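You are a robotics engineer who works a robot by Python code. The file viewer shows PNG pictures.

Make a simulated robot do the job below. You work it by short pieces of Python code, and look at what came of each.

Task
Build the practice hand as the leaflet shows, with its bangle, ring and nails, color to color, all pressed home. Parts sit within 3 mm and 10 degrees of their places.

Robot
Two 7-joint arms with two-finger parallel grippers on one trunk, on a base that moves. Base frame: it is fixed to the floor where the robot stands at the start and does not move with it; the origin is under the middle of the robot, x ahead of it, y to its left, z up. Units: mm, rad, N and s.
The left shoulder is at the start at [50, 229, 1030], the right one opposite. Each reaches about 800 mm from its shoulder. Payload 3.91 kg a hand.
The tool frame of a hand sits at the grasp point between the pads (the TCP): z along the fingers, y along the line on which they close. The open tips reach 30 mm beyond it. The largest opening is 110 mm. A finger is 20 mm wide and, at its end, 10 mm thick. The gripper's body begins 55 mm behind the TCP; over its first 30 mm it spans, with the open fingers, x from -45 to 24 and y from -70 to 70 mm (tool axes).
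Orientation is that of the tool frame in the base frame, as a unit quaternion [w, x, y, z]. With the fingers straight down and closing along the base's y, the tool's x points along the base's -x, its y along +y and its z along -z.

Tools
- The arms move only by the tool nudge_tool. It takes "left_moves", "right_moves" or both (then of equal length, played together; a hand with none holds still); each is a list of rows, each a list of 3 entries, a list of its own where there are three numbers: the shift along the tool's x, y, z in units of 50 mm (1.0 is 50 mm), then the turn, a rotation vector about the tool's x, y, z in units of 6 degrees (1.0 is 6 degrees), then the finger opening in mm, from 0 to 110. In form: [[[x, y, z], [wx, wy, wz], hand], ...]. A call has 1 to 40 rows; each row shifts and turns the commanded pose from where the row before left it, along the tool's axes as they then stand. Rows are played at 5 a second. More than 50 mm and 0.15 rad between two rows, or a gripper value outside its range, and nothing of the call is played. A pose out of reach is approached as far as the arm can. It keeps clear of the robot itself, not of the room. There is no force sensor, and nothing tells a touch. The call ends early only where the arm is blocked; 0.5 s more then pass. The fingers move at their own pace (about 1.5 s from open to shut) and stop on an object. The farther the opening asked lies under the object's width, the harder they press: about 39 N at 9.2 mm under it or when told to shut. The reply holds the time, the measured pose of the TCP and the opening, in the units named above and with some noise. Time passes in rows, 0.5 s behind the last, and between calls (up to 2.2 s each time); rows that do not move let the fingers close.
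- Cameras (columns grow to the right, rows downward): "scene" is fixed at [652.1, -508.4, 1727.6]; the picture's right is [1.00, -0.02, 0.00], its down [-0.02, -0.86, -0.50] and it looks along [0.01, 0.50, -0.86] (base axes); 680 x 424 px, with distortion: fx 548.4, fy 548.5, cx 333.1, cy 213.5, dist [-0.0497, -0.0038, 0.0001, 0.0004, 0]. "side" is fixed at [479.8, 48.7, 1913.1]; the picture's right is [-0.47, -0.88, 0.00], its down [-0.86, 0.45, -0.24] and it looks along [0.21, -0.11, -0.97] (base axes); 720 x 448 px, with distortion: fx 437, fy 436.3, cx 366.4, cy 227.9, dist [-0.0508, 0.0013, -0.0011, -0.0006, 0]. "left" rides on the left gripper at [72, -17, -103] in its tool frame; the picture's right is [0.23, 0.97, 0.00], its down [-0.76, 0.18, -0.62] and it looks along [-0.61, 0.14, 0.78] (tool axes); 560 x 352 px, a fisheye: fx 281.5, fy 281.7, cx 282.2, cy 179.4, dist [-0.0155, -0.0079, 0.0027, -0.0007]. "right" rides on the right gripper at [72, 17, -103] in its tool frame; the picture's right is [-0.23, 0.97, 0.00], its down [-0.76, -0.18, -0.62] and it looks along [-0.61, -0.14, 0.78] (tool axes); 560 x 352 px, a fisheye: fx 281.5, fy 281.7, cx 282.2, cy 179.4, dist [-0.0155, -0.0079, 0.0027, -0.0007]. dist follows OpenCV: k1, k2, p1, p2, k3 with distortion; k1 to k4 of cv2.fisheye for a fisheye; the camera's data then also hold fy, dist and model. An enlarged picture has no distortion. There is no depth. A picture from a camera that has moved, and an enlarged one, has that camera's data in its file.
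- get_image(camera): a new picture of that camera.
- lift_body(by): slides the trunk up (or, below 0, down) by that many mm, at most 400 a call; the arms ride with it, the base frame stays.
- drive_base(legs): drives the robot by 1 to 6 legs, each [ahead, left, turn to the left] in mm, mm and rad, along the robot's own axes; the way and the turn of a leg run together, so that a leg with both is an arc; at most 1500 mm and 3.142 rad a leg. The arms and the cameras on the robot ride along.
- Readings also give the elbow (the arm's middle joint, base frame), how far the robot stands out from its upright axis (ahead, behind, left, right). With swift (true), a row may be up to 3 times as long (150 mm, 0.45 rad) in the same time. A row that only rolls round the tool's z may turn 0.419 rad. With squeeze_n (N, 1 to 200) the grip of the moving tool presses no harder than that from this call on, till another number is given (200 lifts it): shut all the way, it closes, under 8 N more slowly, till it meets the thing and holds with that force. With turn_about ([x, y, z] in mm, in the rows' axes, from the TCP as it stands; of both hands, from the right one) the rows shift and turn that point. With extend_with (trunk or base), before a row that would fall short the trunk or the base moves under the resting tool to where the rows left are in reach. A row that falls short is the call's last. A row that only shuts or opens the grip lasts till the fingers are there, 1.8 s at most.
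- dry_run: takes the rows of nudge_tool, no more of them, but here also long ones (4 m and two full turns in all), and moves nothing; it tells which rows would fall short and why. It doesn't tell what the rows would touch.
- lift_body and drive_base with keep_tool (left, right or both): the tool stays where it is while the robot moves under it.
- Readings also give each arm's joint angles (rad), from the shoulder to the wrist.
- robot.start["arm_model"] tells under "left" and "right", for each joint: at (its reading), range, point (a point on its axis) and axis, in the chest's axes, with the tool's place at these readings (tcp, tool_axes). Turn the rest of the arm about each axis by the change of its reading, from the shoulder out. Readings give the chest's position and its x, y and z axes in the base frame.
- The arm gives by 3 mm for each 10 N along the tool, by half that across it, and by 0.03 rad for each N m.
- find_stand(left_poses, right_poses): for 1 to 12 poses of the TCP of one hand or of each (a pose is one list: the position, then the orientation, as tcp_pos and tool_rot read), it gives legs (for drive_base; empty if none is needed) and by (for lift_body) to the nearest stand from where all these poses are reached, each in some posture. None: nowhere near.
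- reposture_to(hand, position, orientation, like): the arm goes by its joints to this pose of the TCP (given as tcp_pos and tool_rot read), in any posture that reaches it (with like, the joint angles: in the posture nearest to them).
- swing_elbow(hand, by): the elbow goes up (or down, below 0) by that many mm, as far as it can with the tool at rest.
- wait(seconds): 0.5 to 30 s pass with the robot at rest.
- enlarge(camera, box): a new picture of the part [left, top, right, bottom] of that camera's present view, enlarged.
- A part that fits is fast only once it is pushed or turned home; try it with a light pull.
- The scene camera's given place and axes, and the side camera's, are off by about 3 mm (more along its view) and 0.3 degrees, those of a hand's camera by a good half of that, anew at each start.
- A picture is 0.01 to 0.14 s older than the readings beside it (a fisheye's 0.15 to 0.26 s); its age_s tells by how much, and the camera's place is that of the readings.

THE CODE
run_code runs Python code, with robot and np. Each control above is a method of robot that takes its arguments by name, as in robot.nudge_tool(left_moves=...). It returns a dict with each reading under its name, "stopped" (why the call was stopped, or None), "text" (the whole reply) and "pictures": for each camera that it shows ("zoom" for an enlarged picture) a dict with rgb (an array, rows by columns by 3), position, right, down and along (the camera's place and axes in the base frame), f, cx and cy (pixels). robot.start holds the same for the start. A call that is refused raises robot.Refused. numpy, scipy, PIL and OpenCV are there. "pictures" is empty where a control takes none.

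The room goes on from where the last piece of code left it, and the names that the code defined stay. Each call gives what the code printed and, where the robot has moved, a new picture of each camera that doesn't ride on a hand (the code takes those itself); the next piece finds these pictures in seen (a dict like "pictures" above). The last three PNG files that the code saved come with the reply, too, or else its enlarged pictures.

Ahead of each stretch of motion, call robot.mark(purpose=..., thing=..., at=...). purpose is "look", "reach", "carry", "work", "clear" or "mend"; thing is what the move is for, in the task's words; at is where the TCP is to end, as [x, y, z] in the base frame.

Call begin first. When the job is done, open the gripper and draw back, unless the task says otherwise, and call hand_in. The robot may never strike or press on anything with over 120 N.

Request:
begin()

```text
The code runs in /workdir/runs/start0.
clock: 0.0
left_tcp_pos: [469.2, 105.4, 1077.1]
left_tool_rot: [0.0, 0.001, 1.0, 0.0]
left_opening: 109.9
left_joint angles: [1.922, 0.405, -1.312, 1.375, 1.836, -2.011, 1.072]
left_elbow: [323.2, 333.0, 1135.0]
right_tcp_pos: [347.1, -230.2, 1121.4]
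right_tool_rot: [0.0, 0.0, 1.0, 0.0]
right_opening: 109.8
right_joint angles: [2.313, 0.885, -1.55, 1.805, -0.93, 2.011, -2.07]
right_elbow: [206.7, -454.9, 1174.7]
trunk travel left (down, up): [-250.0, 253.0]
robot x, y, heading: [-0.9, 0.9, -0.003]
stands out: [515.0, 295.0, 403.0, 519.0]
chest position: [0.2, 0.5, 1028.4]
chest axes: [[1.0, 0.0, 0.0], [0.0, 1.0, 0.0], [0.0, 0.0, 1.0]]
at 0 s; pictures: scene, side
```

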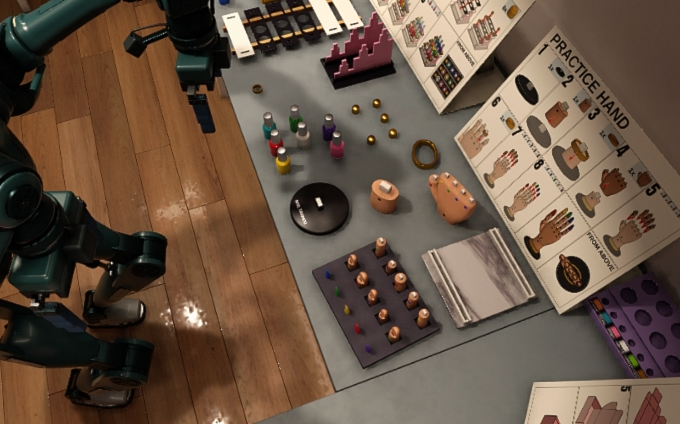

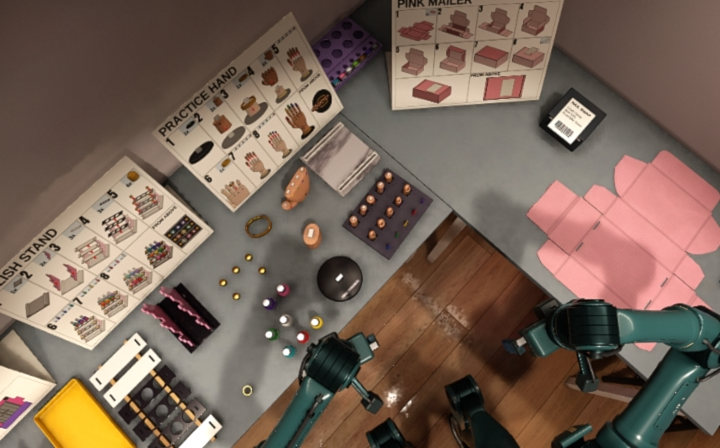

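```python
print(robot.start.keys())
print(robot.start['text'])
from PIL import Image
import json
def sv(p,name,scale=1):
    im=Image.fromarray(np.asarray(p['rgb']).astype(np.uint8))
    if scale!=1: im=im.resize((int(im.width*scale),int(im.height*scale)),Image.LANCZOS)
    im.save(name)
r=robot.enlarge(camera='scene',box=[450,20,680,320])
print(r['text'],r['pictures']['zoom']['rgb'].shape)
print({k:v for k,v in r['pictures']['zoom'].items() if k!='rgb'})
print(robot.start['arm_model'])
```

```text
dict_keys(['stopped', 'text', 'clock', 'left_tcp_pos', 'left_tool_rot', 'left_opening', 'left_joint angles', 'left_elbow', 'right_tcp_pos', 'right_tool_rot', 'right_opening', 'right_joint angles', 'right_elbow', 'trunk travel left (down, up)', 'robot x, y, heading', 'stands out', 'chest position', 'chest axes', 'pictures', 'arm_model'])
clock: 0.0
left_tcp_pos: [469.2, 105.4, 1077.1]
left_tool_rot: [0.0, 0.001, 1.0, 0.0]
left_opening: 109.9
left_joint angles: [1.922, 0.405, -1.312, 1.375, 1.836, -2.011, 1.072]
left_elbow: [323.2, 333.0, 1135.0]
right_tcp_pos: [347.1, -230.2, 1121.4]
right_tool_rot: [0.0, 0.0, 1.0, 0.0]
right_opening: 109.8
right_joint angles: [2.313, 0.885, -1.55, 1.805, -0.93, 2.011, -2.07]
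right_elbow: [206.7, -454.9, 1174.7]
trunk travel left (down, up): [-250.0, 253.0]
robot x, y, heading: [-0.9, 0.9, -0.003]
stands out: [515.0, 295.0, 403.0, 519.0]
chest position: [0.2, 0.5, 1028.4]
chest axes: [[1.0, 0.0, 0.0], [0.0, 1.0, 0.0], [0.0, 0.0, 1.0]]
1.37 times; it has an f, cx and cy of its own (423, 680, 3)
{'position': array([ 652.1, -508.4, 1727.6]), 'right': array([ 0.9998, -0.022 ,  0.    ]), 'down': array([-0.019 , -0.8646, -0.502 ]), 'along': array([ 0.0111,  0.5019, -0.8648]), 'f': 753.7, 'cx': 183.1, 'cy': 273.6, 'age_s': 0.127}
{'left': {'at': [1.92073, 0.40492, -1.31196, 1.37497, 1.83574, -2.0101, 1.0725], 'range': [[-1.15192, 2.96706], [-0.40143, 2.56563], [-2.56563, 2.56563], [0.03491, 2.51327], [-2.86234, 2.86234], [-2.00713, 2.00713], [-3.00197, 3.00197]], 'point': [[50.0, 164.6, 0.0], [50.0, 229.0, 0.0], [130.3, 265.6, 29.3], [323.1, 333.3, 105.1], [380.5, 268.2, 150.7], [468.8, 106.0, 237.4], [468.8, 106.0, 182.4]], 'axis': [[0.0, -1.0, 0.0], [-0.3429, 0.0, 0.9394], [-0.8634, -0.3939, -0.3152], [0.4262, -0.2352, -0.8735], [-0.4327, 0.795, -0.4252], [-0.8783, -0.4781, 0.0001], [0.0001, 0.0, 1.0]], 'slides': [False, False, False, False, False, False, False], 'tcp': [468.8, 106.0, 47.4], 'tool_axes': [[-1.0, -0.0001, 0.0001], [-0.0001, 1.0, 0.0], [-0.0001, 0.0, -1.0]]}, 'right': {'at': [2.31326, 0.88523, -1.5495, 1.8038, -0.93026, 2.00992, -2.06979], 'range': [[-1.15192, 2.96706], [-0.40143, 2.56563], [-2.56563, 2.56563], [0.03491, 2.51327], [-2.86234, 2.86234], [-2.00713, 2.00713], [-3.00197, 3.00197]], 'point': [[50.0, -164.6, 0.0], [50.0, -229.0, 0.0], [93.4, -301.0, 39.8], [205.7, -456.3, 143.5], [259.0, -392.1, 195.1], [347.3, -230.0, 281.9], [347.3, -230.0, 226.9]], 'axis': [[0.0, -1.0, 0.0], [0.6761, 0.0, -0.7368], [0.4665, -0.774, 0.4281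], [-0.6881, -0.0135, 0.7255], [0.433, 0.7946, 0.4255], [-0.8781, 0.4785, -0.0001], [0.0003, 0.0002, -1.0]], 'slides': [False, False, False, False, False, False, False], 'tcp': [347.3, -230.0, 91.9], 'tool_axes': [[-1.0, 0.0, -0.0003], [0.0, 1.0, 0.0002], [0.0003, 0.0002, -1.0]]}}
at 0 s; pictures: 002_zoom.png
```

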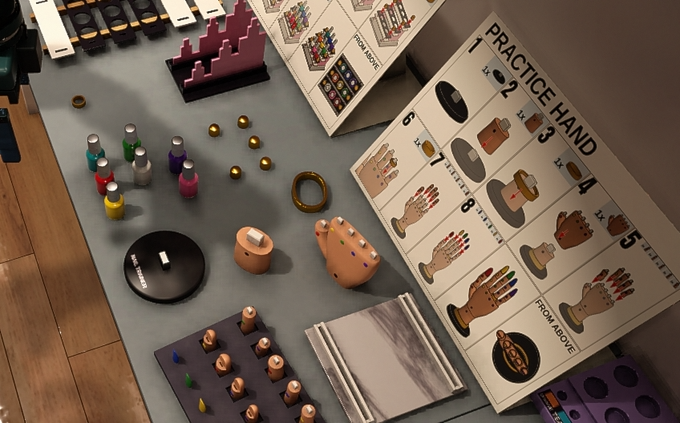

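```python
import cv2
def zoom(cam,cx,cy,w=None,k=6):
    W,H={'scene':(680,424),'side':(720,448),'left':(560,352),'right':(560,352)}[cam]
    w=W/k; h=H/k
    l=min(max(cx-w/2,0),W-w); t=min(max(cy-h/2,0),H-h)
    r=robot.enlarge(camera=cam,box=[l,t,l+w,t+h])
    return r['pictures']['zoom']
def ray(p,u,v):
    d=np.array(p['along'])+np.array(p['right'])*(u-p['cx'])/p['f']+np.array(p['down'])*(v-p['cy'])/p['f']
    return np.array(p['position'],float),d/np.linalg.norm(d)
def proj(p,X):
    d=np.asarray(X,float)-np.array(p['position'])
    z=d@np.array(p['along'])
    return np.stack([p['cx']+p['f']*(d@np.array(p['right']))/z, p['cy']+p['f']*(d@np.array(p['down']))/z],-1)
z=zoom('scene',560,170,k=4)
print({k:v for k,v in z.items() if k!='rgb'})
# mosaic of the leaflet, 6x
f6=548.4*6
tiles=[]
for cy in range(50,340,60):
    for cx in range(490,700,90):
        tiles.append(zoom('scene',cx,cy,k=6))
def mosaic(tiles,f,u0,v0,W,H):
    # all same orientation? returns picture with principal point (u0,v0)
    ref=dict(tiles[0]); ref.update(f=f,cx=u0,cy=v0)
    acc=np.zeros((H,W,3));wt=np.zeros((H,W))
    for t in tiles:
        s=f/t['f']
        M=np.array([[s,0,u0-s*t['cx']],[0,s,v0-s*t['cy']]])
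        im=np.asarray(t['rgb']).astype(np.float32)
        m=np.zeros(im.shape[:2],np.float32); m[3:-3,3:-3]=1
        m*= (im.sum(2)>0)
        a=cv2.warpAffine(im,M,(W,H),flags=cv2.INTER_CUBIC); mm=(cv2.warpAffine(m,M,(W,H))>0.99)*1.0
        acc+=a*mm[...,None]; wt+=mm
    ref['rgb']=np.clip(acc/np.maximum(wt,1e-6)[...,None],0,255).astype(np.uint8)
    return ref
for t in tiles[:4]: print({k:v for k,v in t.items() if k!='rgb'})
ML=mosaic(tiles,f6,-(445-333)*6,(213-10)*6,1500,1900)
sv(ML,'leaf.png')
```

```text
{'position': array([ 652.1, -508.4, 1727.6]), 'right': array([ 0.9998, -0.022 ,  0.    ]), 'down': array([-0.019 , -0.8646, -0.502 ]), 'along': array([ 0.0111,  0.5019, -0.8648]), 'f': 2127.6, 'cx': -552.4, 'cy': 383.6, 'age_s': 0.127}
{'position': array([ 652.1, -508.4, 1727.6]), 'right': array([ 0.9998, -0.022 ,  0.    ]), 'down': array([-0.019 , -0.8646, -0.502 ]), 'along': array([ 0.0111,  0.5019, -0.8648]), 'f': 3182.0, 'cx': -580.6, 'cy': 1170.2, 'age_s': 0.127}
{'position': array([ 652.1, -508.4, 1727.6]), 'right': array([ 0.9998, -0.022 ,  0.    ]), 'down': array([-0.019 , -0.8646, -0.502 ]), 'along': array([ 0.0111,  0.5019, -0.8648]), 'f': 3130.7, 'cx': -1094.5, 'cy': 1161.6, 'age_s': 0.127}
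{'position': array([ 652.1, -508.4, 1727.6]), 'right': array([ 0.9998, -0.022 ,  0.    ]), 'down': array([-0.019 , -0.8646, -0.502 ]), 'along': array([ 0.0111,  0.5019, -0.8648]), 'f': 3091.5, 'cx': -1332.7, 'cy': 1154.2, 'age_s': 0.127}
{'position': array([ 652.1, -508.4, 1727.6]), 'right': array([ 0.9998, -0.022 ,  0.    ]), 'down': array([-0.019 , -0.8646, -0.502 ]), 'along': array([ 0.0111,  0.5019, -0.8648]), 'f': 3227.2, 'cx': -590.9, 'cy': 825.6, 'age_s': 0.127}
at 0 s; pictures: leaf.png
```

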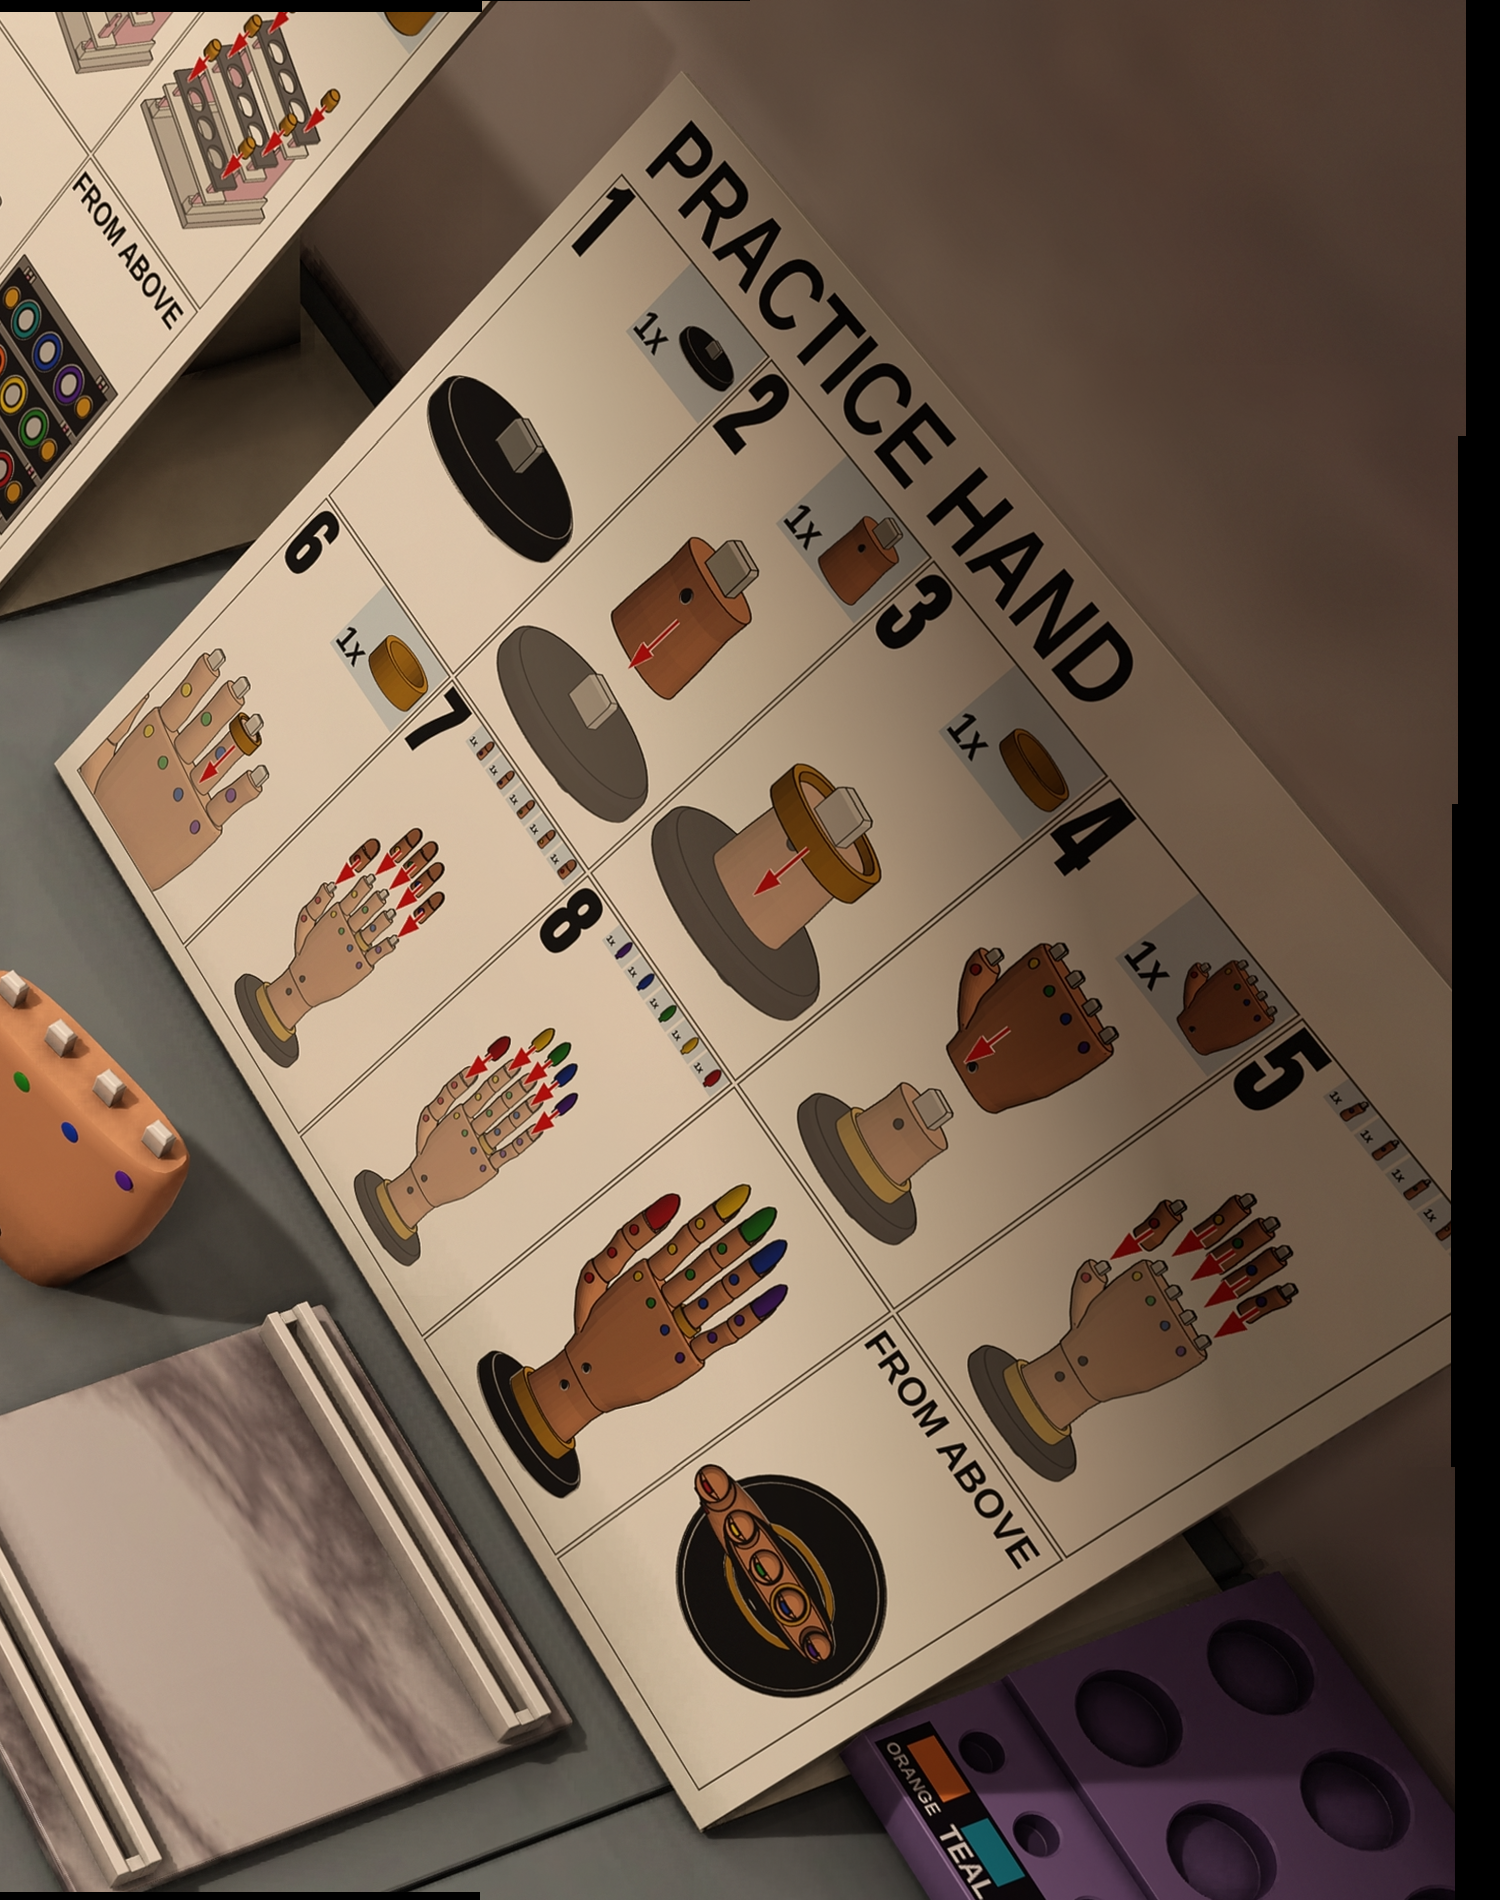

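```python
src=np.float32([[683,72],[55,765],[703,1830],[1620,1245]])
dst=np.float32([[0,0],[0,1500],[2200,1500],[2200,0]])
Hh=cv2.getPerspectiveTransform(src,dst)
im=cv2.warpPerspective(ML['rgb'],Hh,(2200,1500),flags=cv2.INTER_CUBIC)
Image.fromarray(im).save('leaf2.png')
def mos(cam,l,t,r,b,k=6):
    W,H={'scene':(680,424),'side':(720,448),'left':(560,352),'right':(560,352)}[cam]
    f0,c0x,c0y={'scene':(548.4,333.1,213.5),'side':(437,366.4,227.9)}[cam]
    tiles=[]
    sx=W/6*0.8; sy=H/6*0.8
    for cy in np.arange(t+sy/2,b+sy/2+1,sy):
        for cx in np.arange(l+sx/2,r+sx/2+1,sx):
            tiles.append(zoom(cam,cx,cy,k=6))
    return mosaic(tiles,f0*k,(c0x-l)*k,(c0y-t)*k,int((r-l)*k),int((b-t)*k))
MS=mos('scene',240,70,490,380)
sv(MS,'ms.png')
MD=mos('side',210,150,450,410)
sv(MD,'md.png')
```

```text
at 0 s; pictures: ms.png, md.png
```

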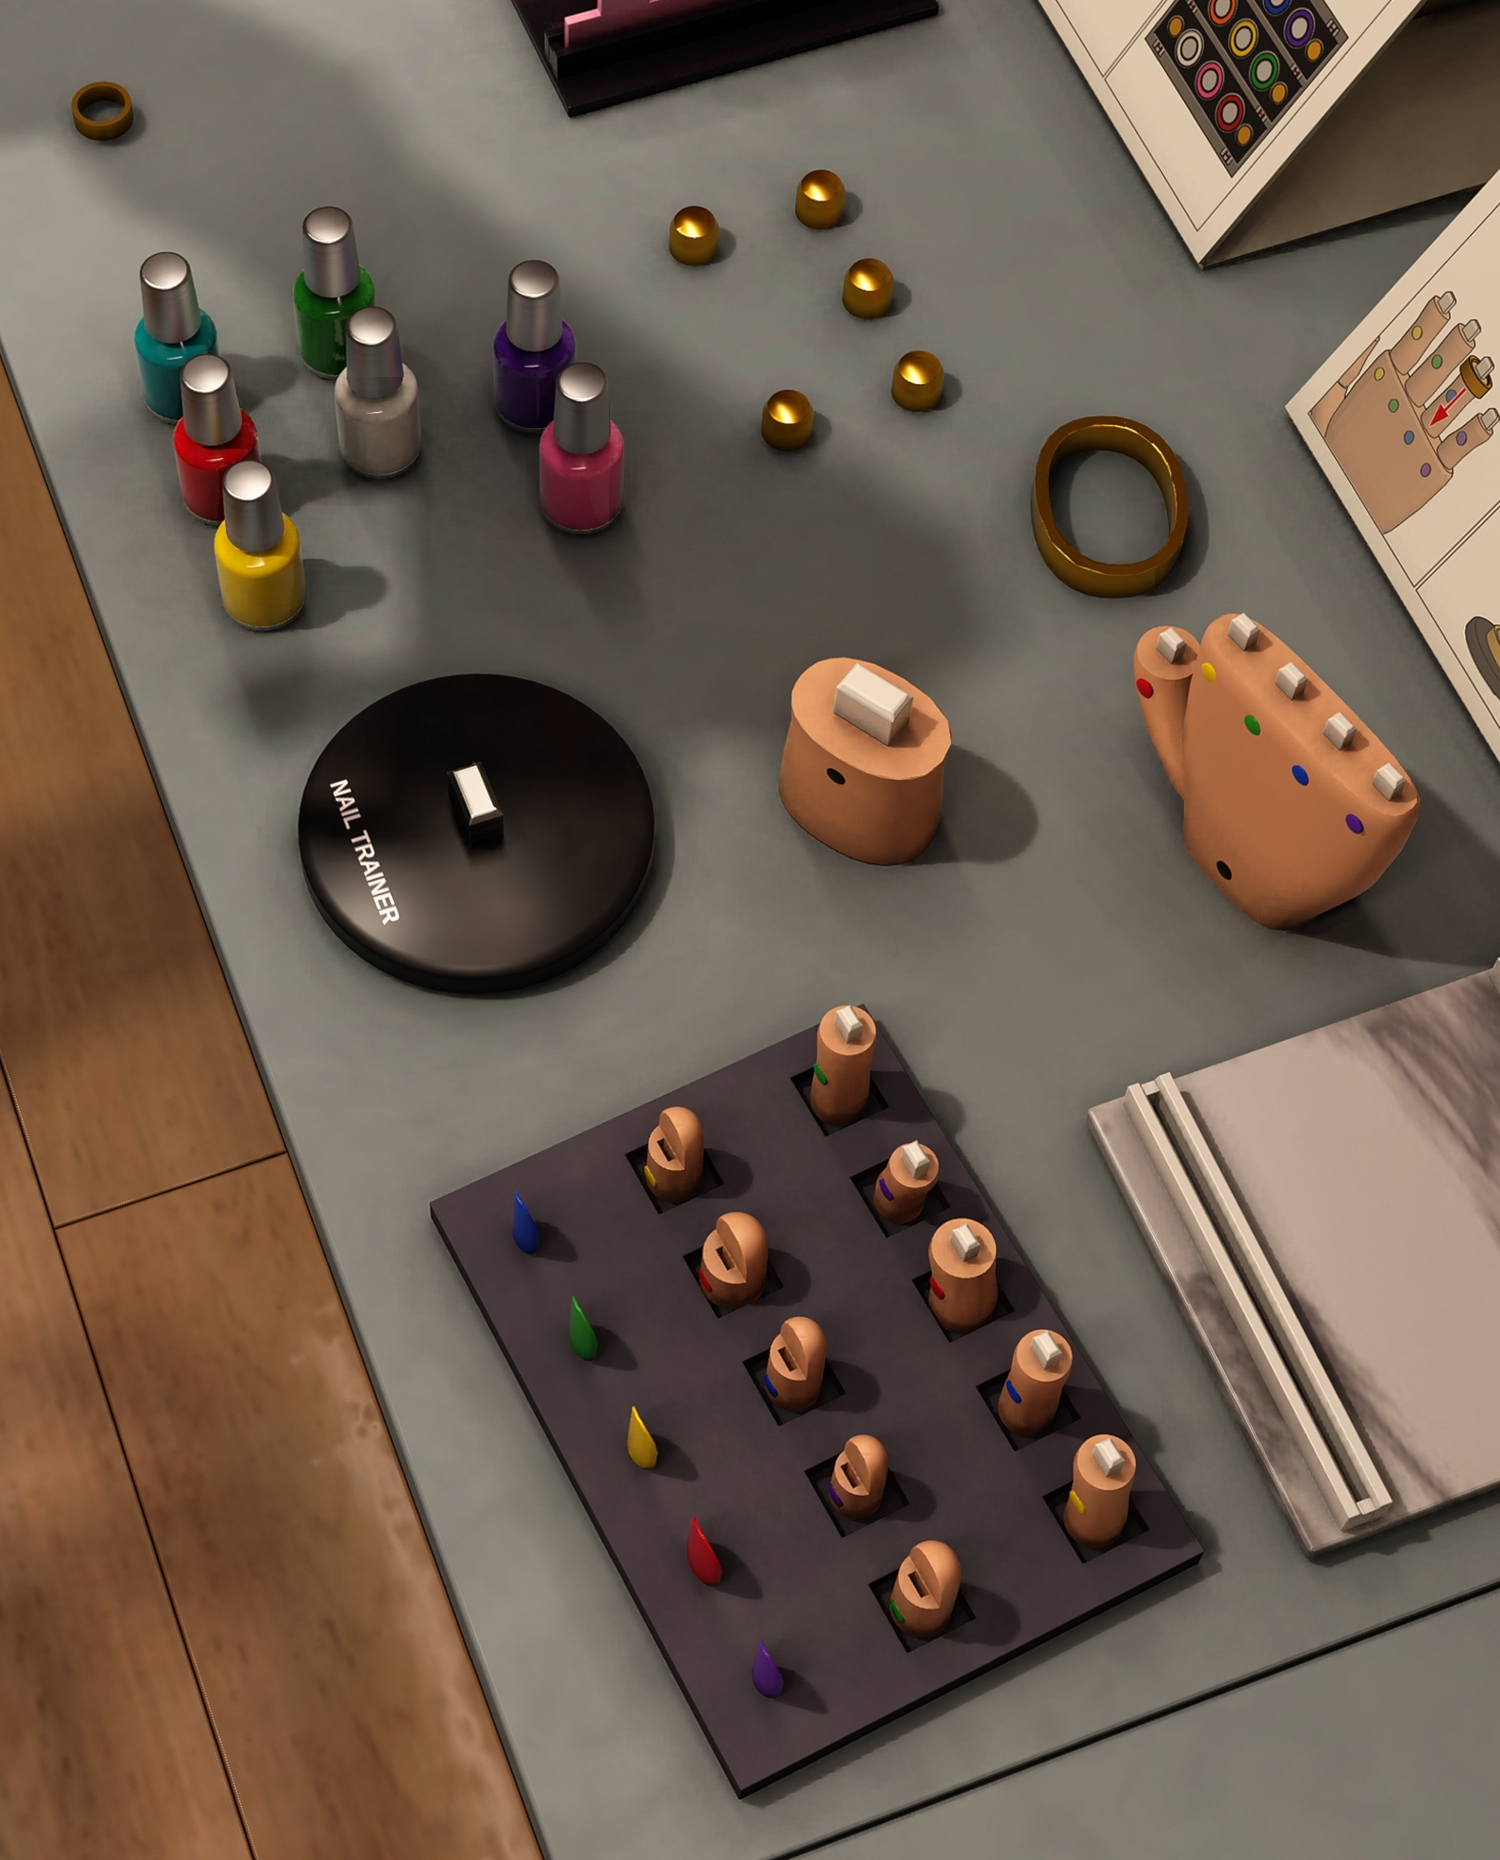

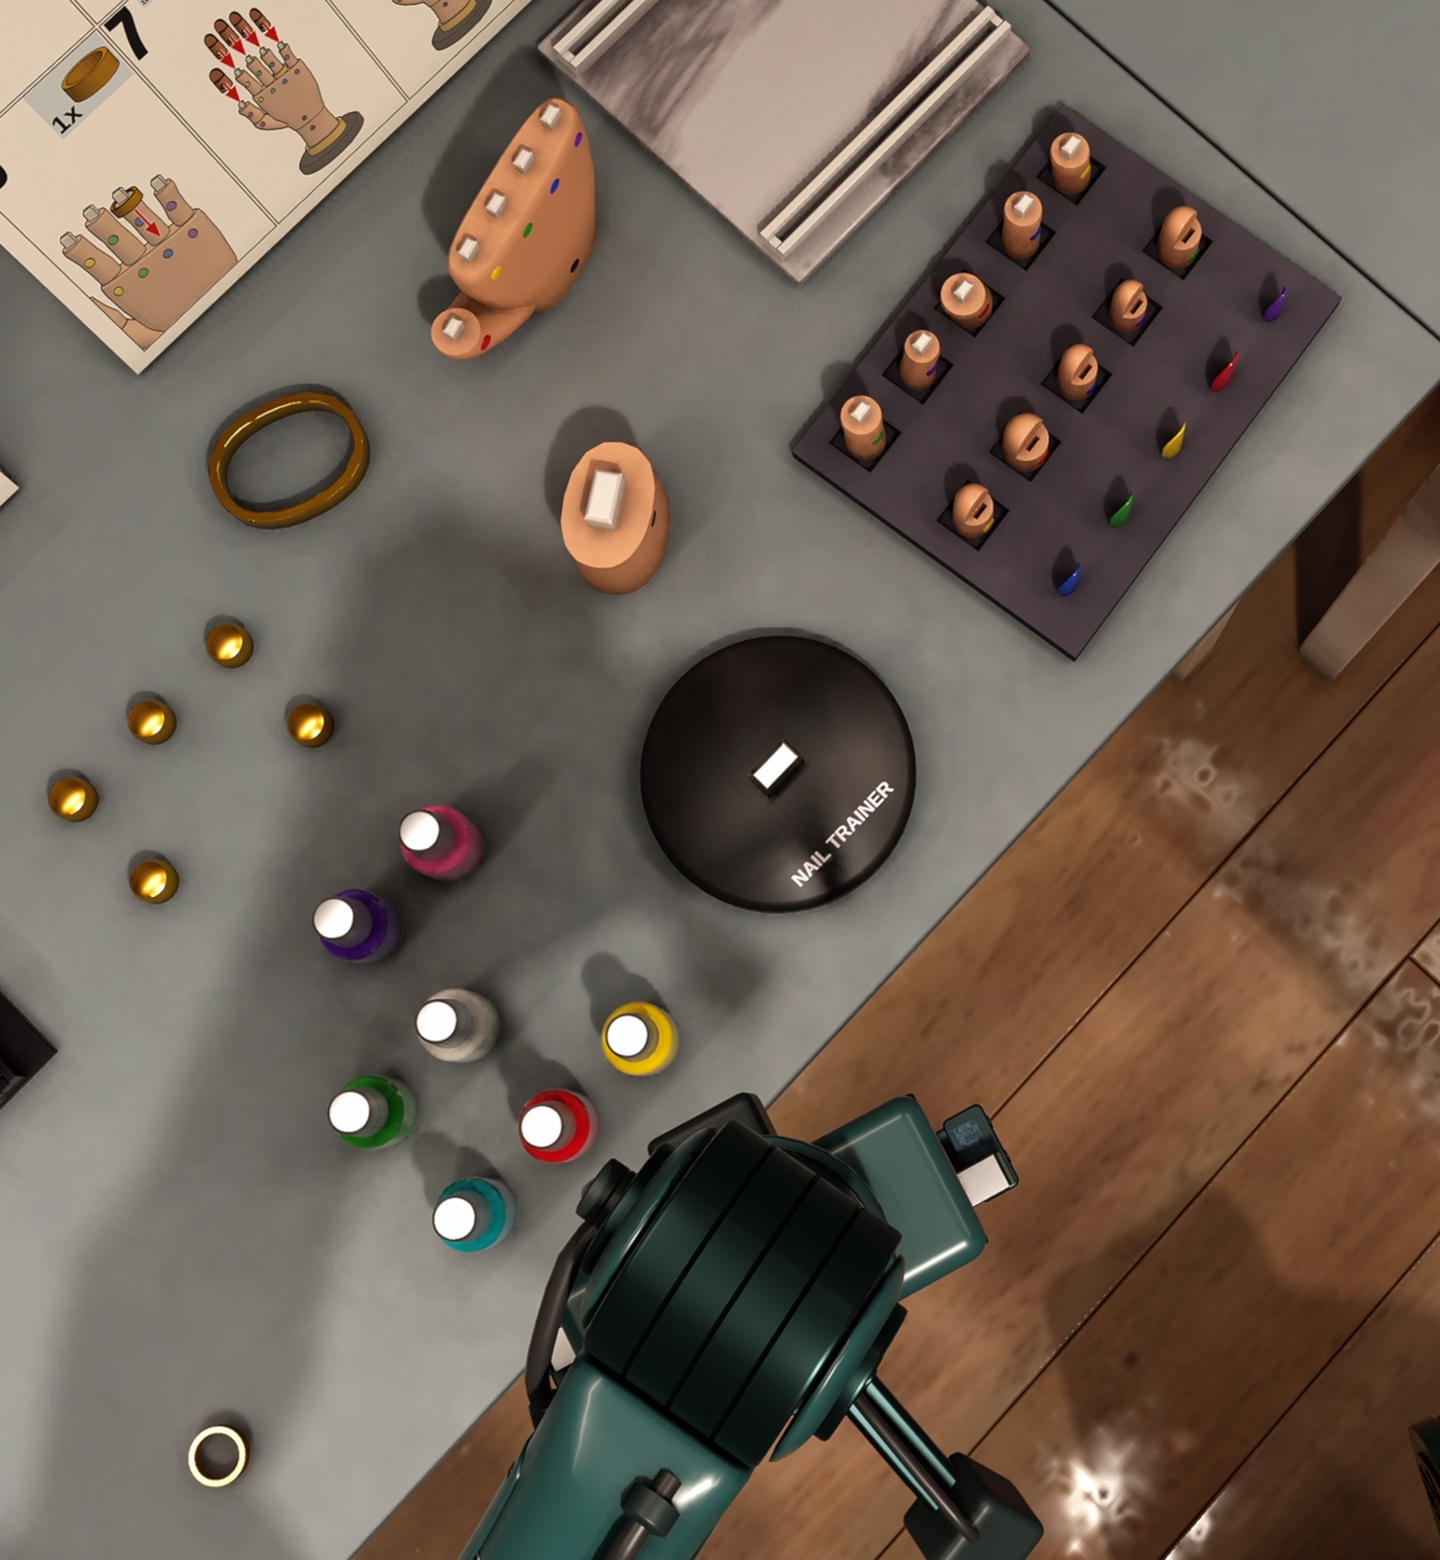

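View /workdir/runs/start0/leaf2.png

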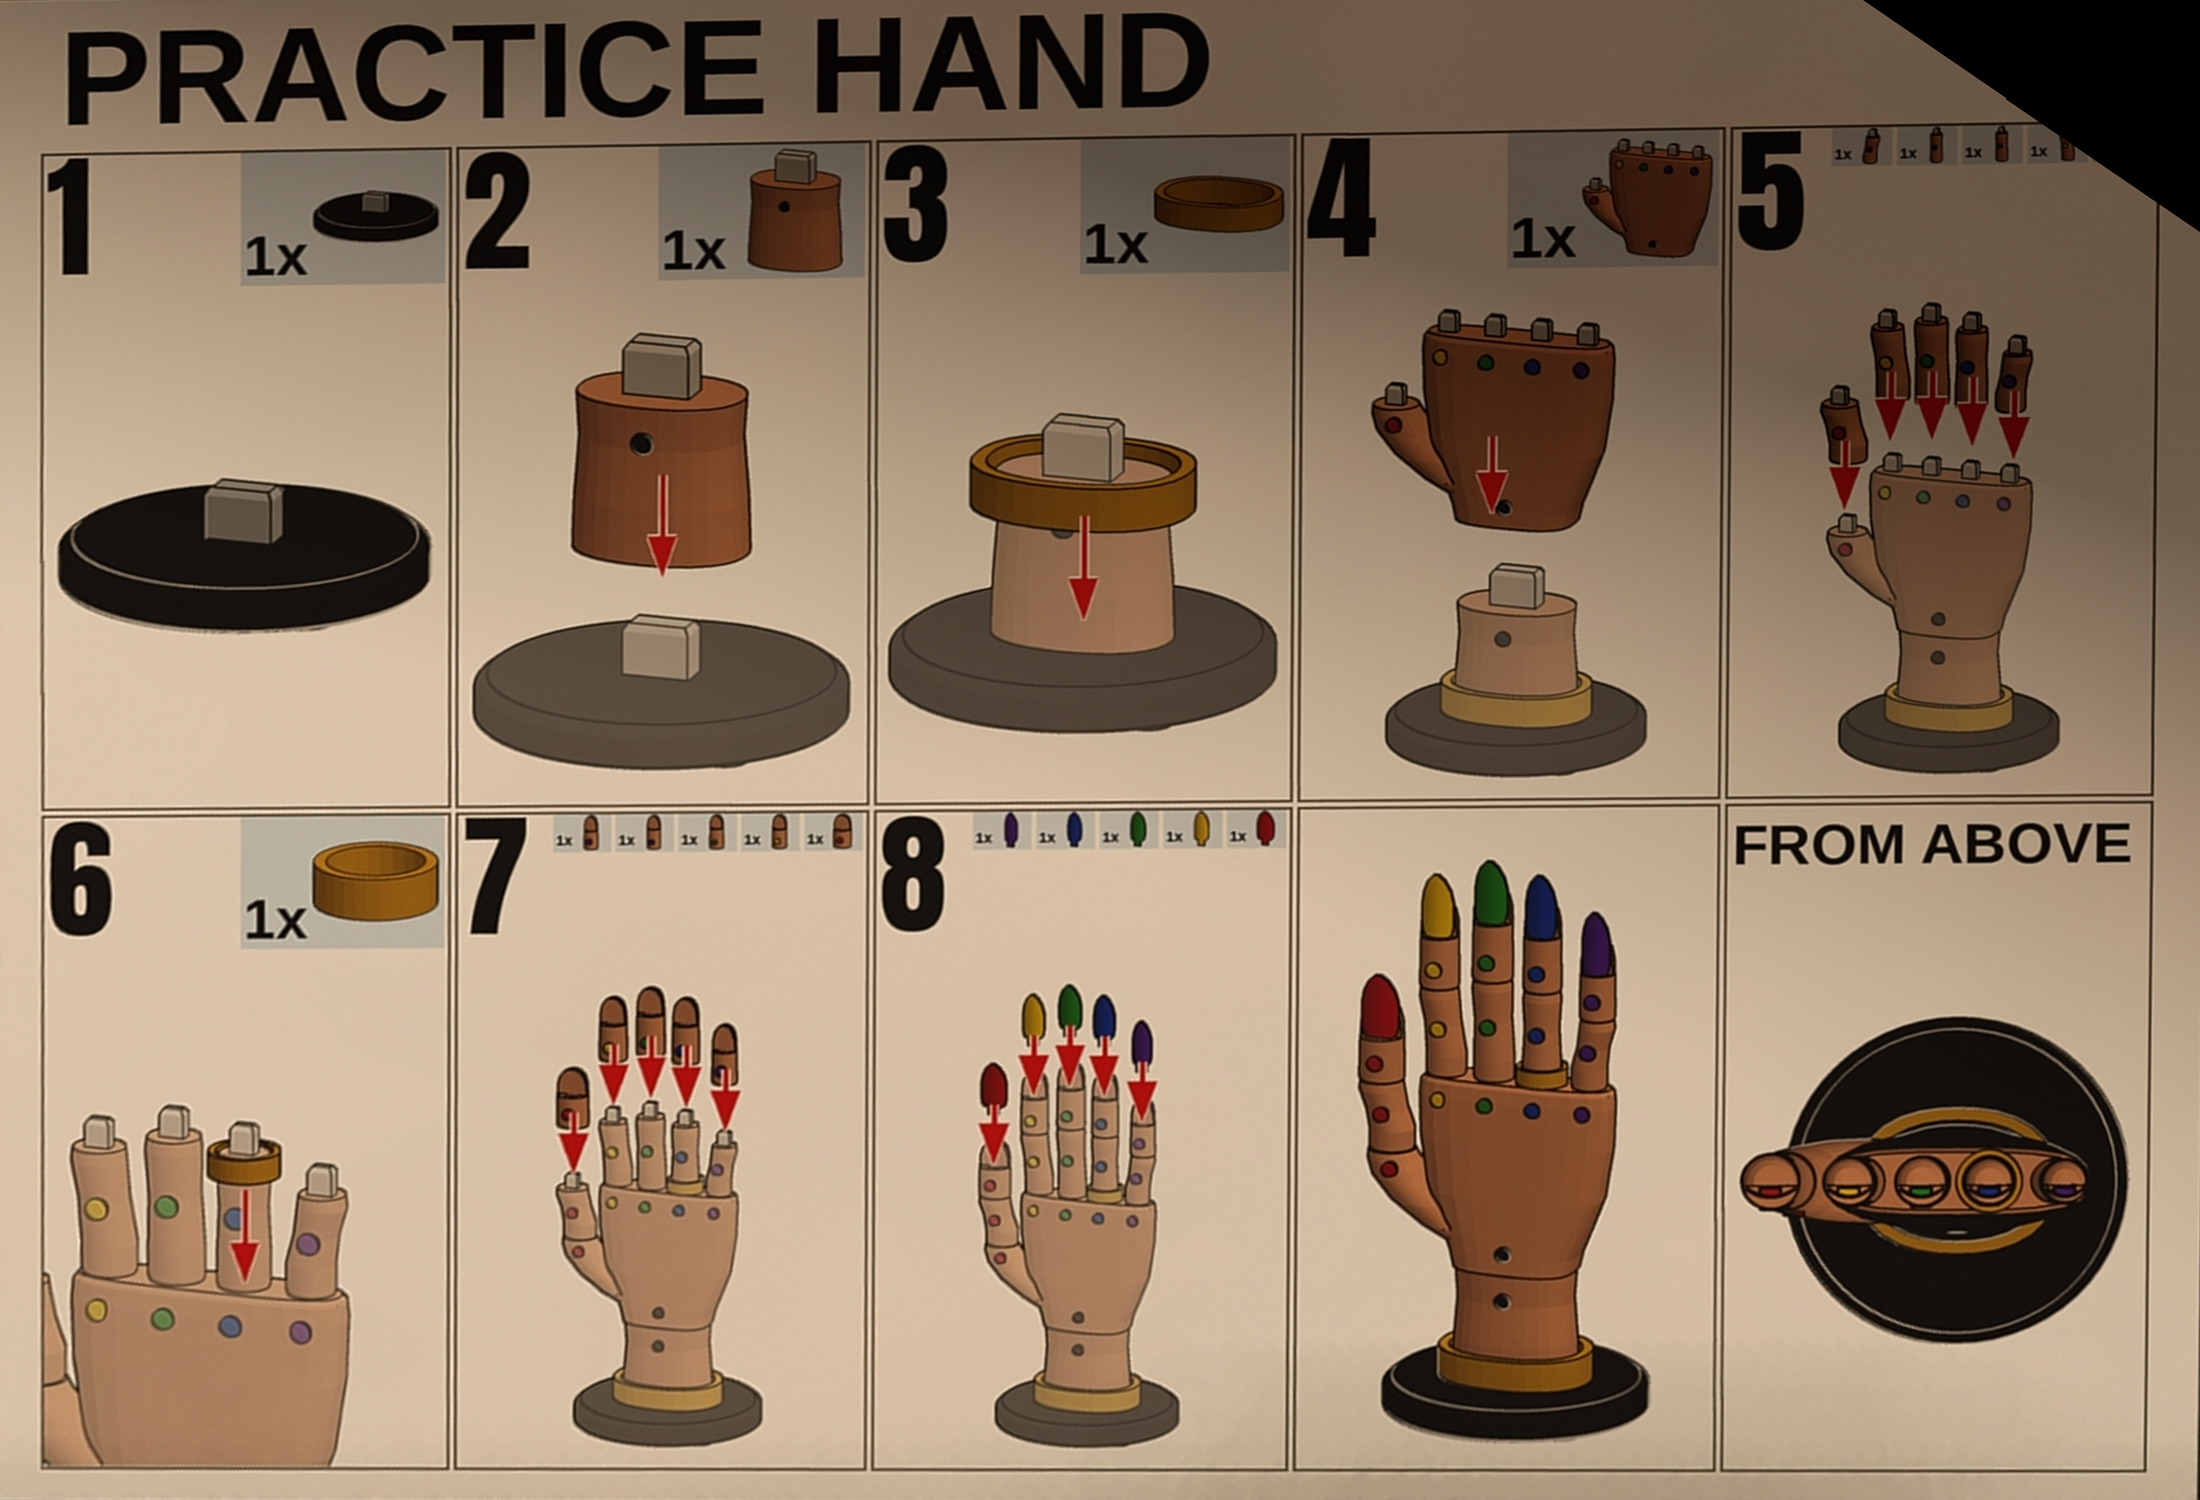

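```python
np.set_printoptions(precision=2,suppress=True,linewidth=150)
def tri(obs):
    A=np.zeros((3,3));b=np.zeros(3);rs=[]
    for p,u,v in obs:
        o,d=ray(p,u,v);M=np.eye(3)-np.outer(d,d);A+=M;b+=M@o;rs.append((o,d))
    X=np.linalg.solve(A,b)
    res=[np.linalg.norm(np.cross(X-o,d)) for o,d in rs]
    return X,np.array(res)
def onz(p,u,v,z):
    o,d=ray(p,u,v);return o+d*(z-o[2])/d[2]
C={'basepeg':(475,793,775,767),'wristpeg':(875,695,603,495),'pth':(1172,640,453,327),'pix':(1244,628,466,248),'pmid':(1293,677,495,203),'pring':(1341,727,522,159),'plit':(1390,777,550,115),
'Lg':(849,1020,860,411),'Lp':(917,1155,921,342),'Lr':(966,1238,962,290),'Lb':(1047,1346,1024,205),'Ly':(1110,1453,1071,146),'ring':(102,101,217,1457),'bangle':(1112,497,286,455),
't1':(431,1205,1075,657),'t2':(863,1005,793,453),'t3':(1203,1550,1060,100),'t4':(741,1790,1341,297),
'Nb':(517,1192,1079,563),'Ng':(574,1297,1132,492),'Ny':(634,1406,1185,423),'Nr':(695,1517,1238,352),'Np':(762,1641,1286,286),
'Sy':(668,1151,981,512),'Sr':(725,1258,1034,446),'Sb':(787,1359,1086,372),'Sp':(851,1474,1138,306),'Sg':(918,1584,1190,236),
'leafc':(1286,408,139,374),'pinkb':(582,381,419,831),'yelb':(247,480,627,1034),'tealb':(165,270,454,1218),'greenb':(327,225,349,1112),'redb':(206,373,541,1126),'marble':(1088,1111,798,280)}
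P0={}
for k,(a,b,c,d) in C.items():
    X,r=tri([(MS,a,b),(MD,c,d)]);P0[k]=X;print(k,X,r)
for cam in ['left','right']:
    r=robot.get_image(camera=cam); p=r['pictures'][cam]; sv(p,cam+'.png',2); print({k:v for k,v in p.items() if k!='rgb'})
```

```text
basepeg [638.03  41.2  825.46] [0.65 0.65]
wristpeg [765.2   52.81 861.49] [1.5 1.5]
pth [862.52  76.7  853.67] [1.41 1.41]
pix [876.9   56.41 890.21] [1.9 1.9]
pmid [889.    37.52 890.96] [1.58 1.58]
pring [901.13  19.32 890.87] [1.63 1.63]
plit [912.83   0.68 891.95] [1.54 1.54]
Lg [749.76 -58.   854.31] [1.01 1.01]
Lp [768.28 -96.43 840.68] [0.85 0.85]
Lr [ 780.76 -122.97  839.83] [0.94 0.94]
Lb [ 798.75 -162.22  852.53] [0.6 0.6]
Ly [ 813.68 -193.39  850.05] [0.59 0.59]
ring [500.1  363.66 801.04] [0.52 0.52]
bangle [859.9  166.85 808.46] [1.82 1.82]
t1 [622.88 -93.73 805.61] [0.61 0.61]
t2 [759.38 -28.19 806.27] [0.53 0.53]
t3 [ 845.96 -208.65  811.07] [2.12 2.12]
t4 [ 708.55 -274.07  809.08] [0.66 0.66]
Nb [ 650.3  -108.91  848.05] [1.58 1.58]
Ng [ 666.19 -142.76  849.46] [1.66 1.66]
Ny [ 681.95 -176.56  850.47] [1.35 1.35]
Nr [ 697.64 -210.56  854.38] [1.46 1.46]
Np [ 714.55 -244.18  849.61] [1.45 1.45]
Sy [694.66 -85.87 823.86] [0.15 0.15]
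Sr [ 710.3  -120.06  821.24] [0.05 0.05]
Sb [ 726.93 -154.67  827.46] [0.57 0.57]
Sp [ 743.2  -189.28  825.42] [0.35 0.35]
Sg [ 759.25 -223.58  830.62] [0.33 0.33]
leafc [926.92 209.75 800.89] [1.4 1.4]
pinkb [676.05 178.61 862.  ] [1.05 1.05]
yelb [565.91 140.27 861.96] [1.2 1.2]
tealb [535.32 230.23 860.8 ] [0.85 0.85]
greenb [590.28 249.37 860.43] [1.03 1.03]
redb [550.64 185.56 860.8 ] [0.82 0.82]
marble [827.64 -66.42 806.34] [1.58 1.58]
{'position': array([ 396.5,   87.8, 1180. ]), 'right': array([-0.23,  0.97, -0.  ]), 'down': array([0.76, 0.18, 0.62]), 'along': array([ 0.61,  0.14, -0.78]), 'f': 281.5, 'cx': 282.2, 'cy': 179.4, 'fy': 281.7, 'dist': array([-0.02, -0.01,  0.  , -0.  ]), 'model': 'fisheye', 'age_s': 0.239}
{'position': array([ 275.3, -213.3, 1225.7]), 'right': array([0.23, 0.97, 0.  ]), 'down': array([ 0.76, -0.18,  0.62]), 'along': array([ 0.61, -0.14, -0.78]), 'f': 281.5, 'cx': 282.2, 'cy': 179.4, 'fy': 281.7, 'dist': array([-0.02, -0.01,  0.  , -0.  ]), 'model': 'fisheye', 'age_s': 0.244}
at 0 s; pictures: left.png, right.png
```

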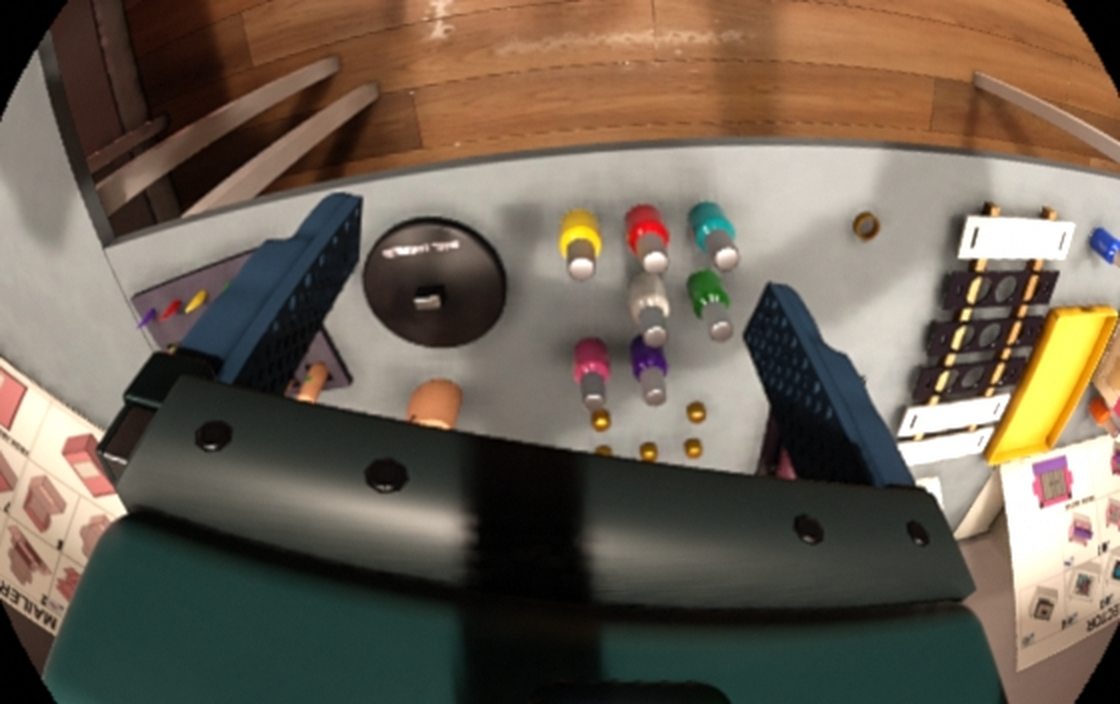

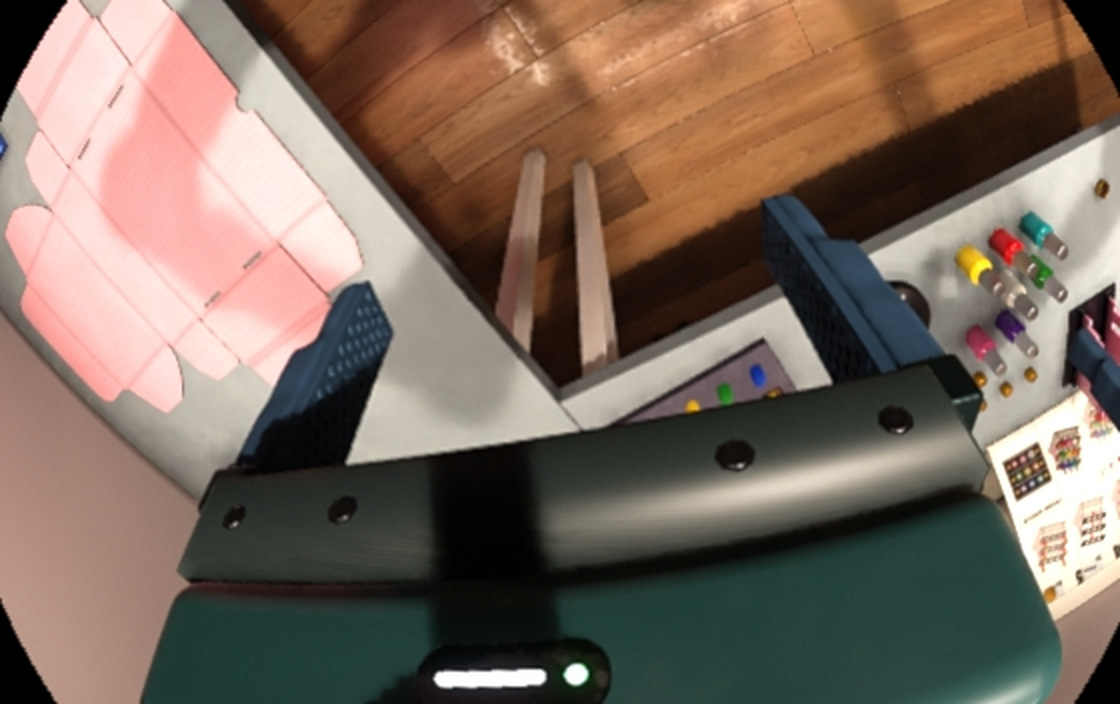

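```python
np.set_printoptions(precision=3,suppress=True,linewidth=150)
for i in range(4):
    r=robot.get_image(camera='left'); p=r['pictures']['left']
    print(r.keys(), p['position'],p['along'],p['right'])
print(r['text'])
FS=zoom('scene',340,212,k=1.0); FD=zoom('side',360,224,k=1.0)
print({k:v for k,v in FS.items() if k!='rgb'},{k:v for k,v in FD.items() if k!='rgb'})
sv(FS,'fs.png',2); sv(FD,'fd.png',2)
for u,v in [(0,345),(287,1152),(548,1858)]: print('edge',onz(MS,u,v,795))
for u,v in [(350,1558),(1438,380)]: print('edge',onz(MD,u,v,795))
```

```text
dict_keys(['stopped', 'text', 'taken', 'pictures']) [ 396.5   87.8 1180. ] [ 0.607  0.141 -0.782] [-0.227  0.974 -0.001]
dict_keys(['stopped', 'text', 'taken', 'pictures']) [ 396.5   87.8 1180. ] [ 0.607  0.141 -0.782] [-0.227  0.974 -0.001]
dict_keys(['stopped', 'text', 'taken', 'pictures']) [ 396.5   87.8 1180. ] [ 0.607  0.141 -0.782] [-0.227  0.974 -0.001]
dict_keys(['stopped', 'text', 'taken', 'pictures']) [ 396.5   87.8 1180. ] [ 0.607  0.141 -0.782] [-0.227  0.974 -0.001]
taken
{'position': array([ 652.1, -508.4, 1727.6]), 'right': array([ 1.   , -0.022,  0.   ]), 'down': array([-0.019, -0.865, -0.502]), 'along': array([ 0.011,  0.502, -0.865]), 'f': 531.3, 'cx': 332.9, 'cy': 213.2, 'age_s': 0.127} {'position': array([ 479.8,   48.7, 1913.1]), 'right': array([-0.468, -0.883,  0.   ]), 'down': array([-0.857,  0.454, -0.243]), 'along': array([ 0.214, -0.114, -0.97 ]), 'f': 414.1, 'cx': 366.1, 'cy': 228.1, 'age_s': 0.121}
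edge [467.433 252.344 795.   ]
edge [577.111 -70.151 795.   ]
edge [ 654.046 -288.302  795.   ]
edge [441.265 334.244 795.   ]
edge [ 658.6   -296.707  795.   ]
at 0 s; pictures: fs.png, fd.png
```

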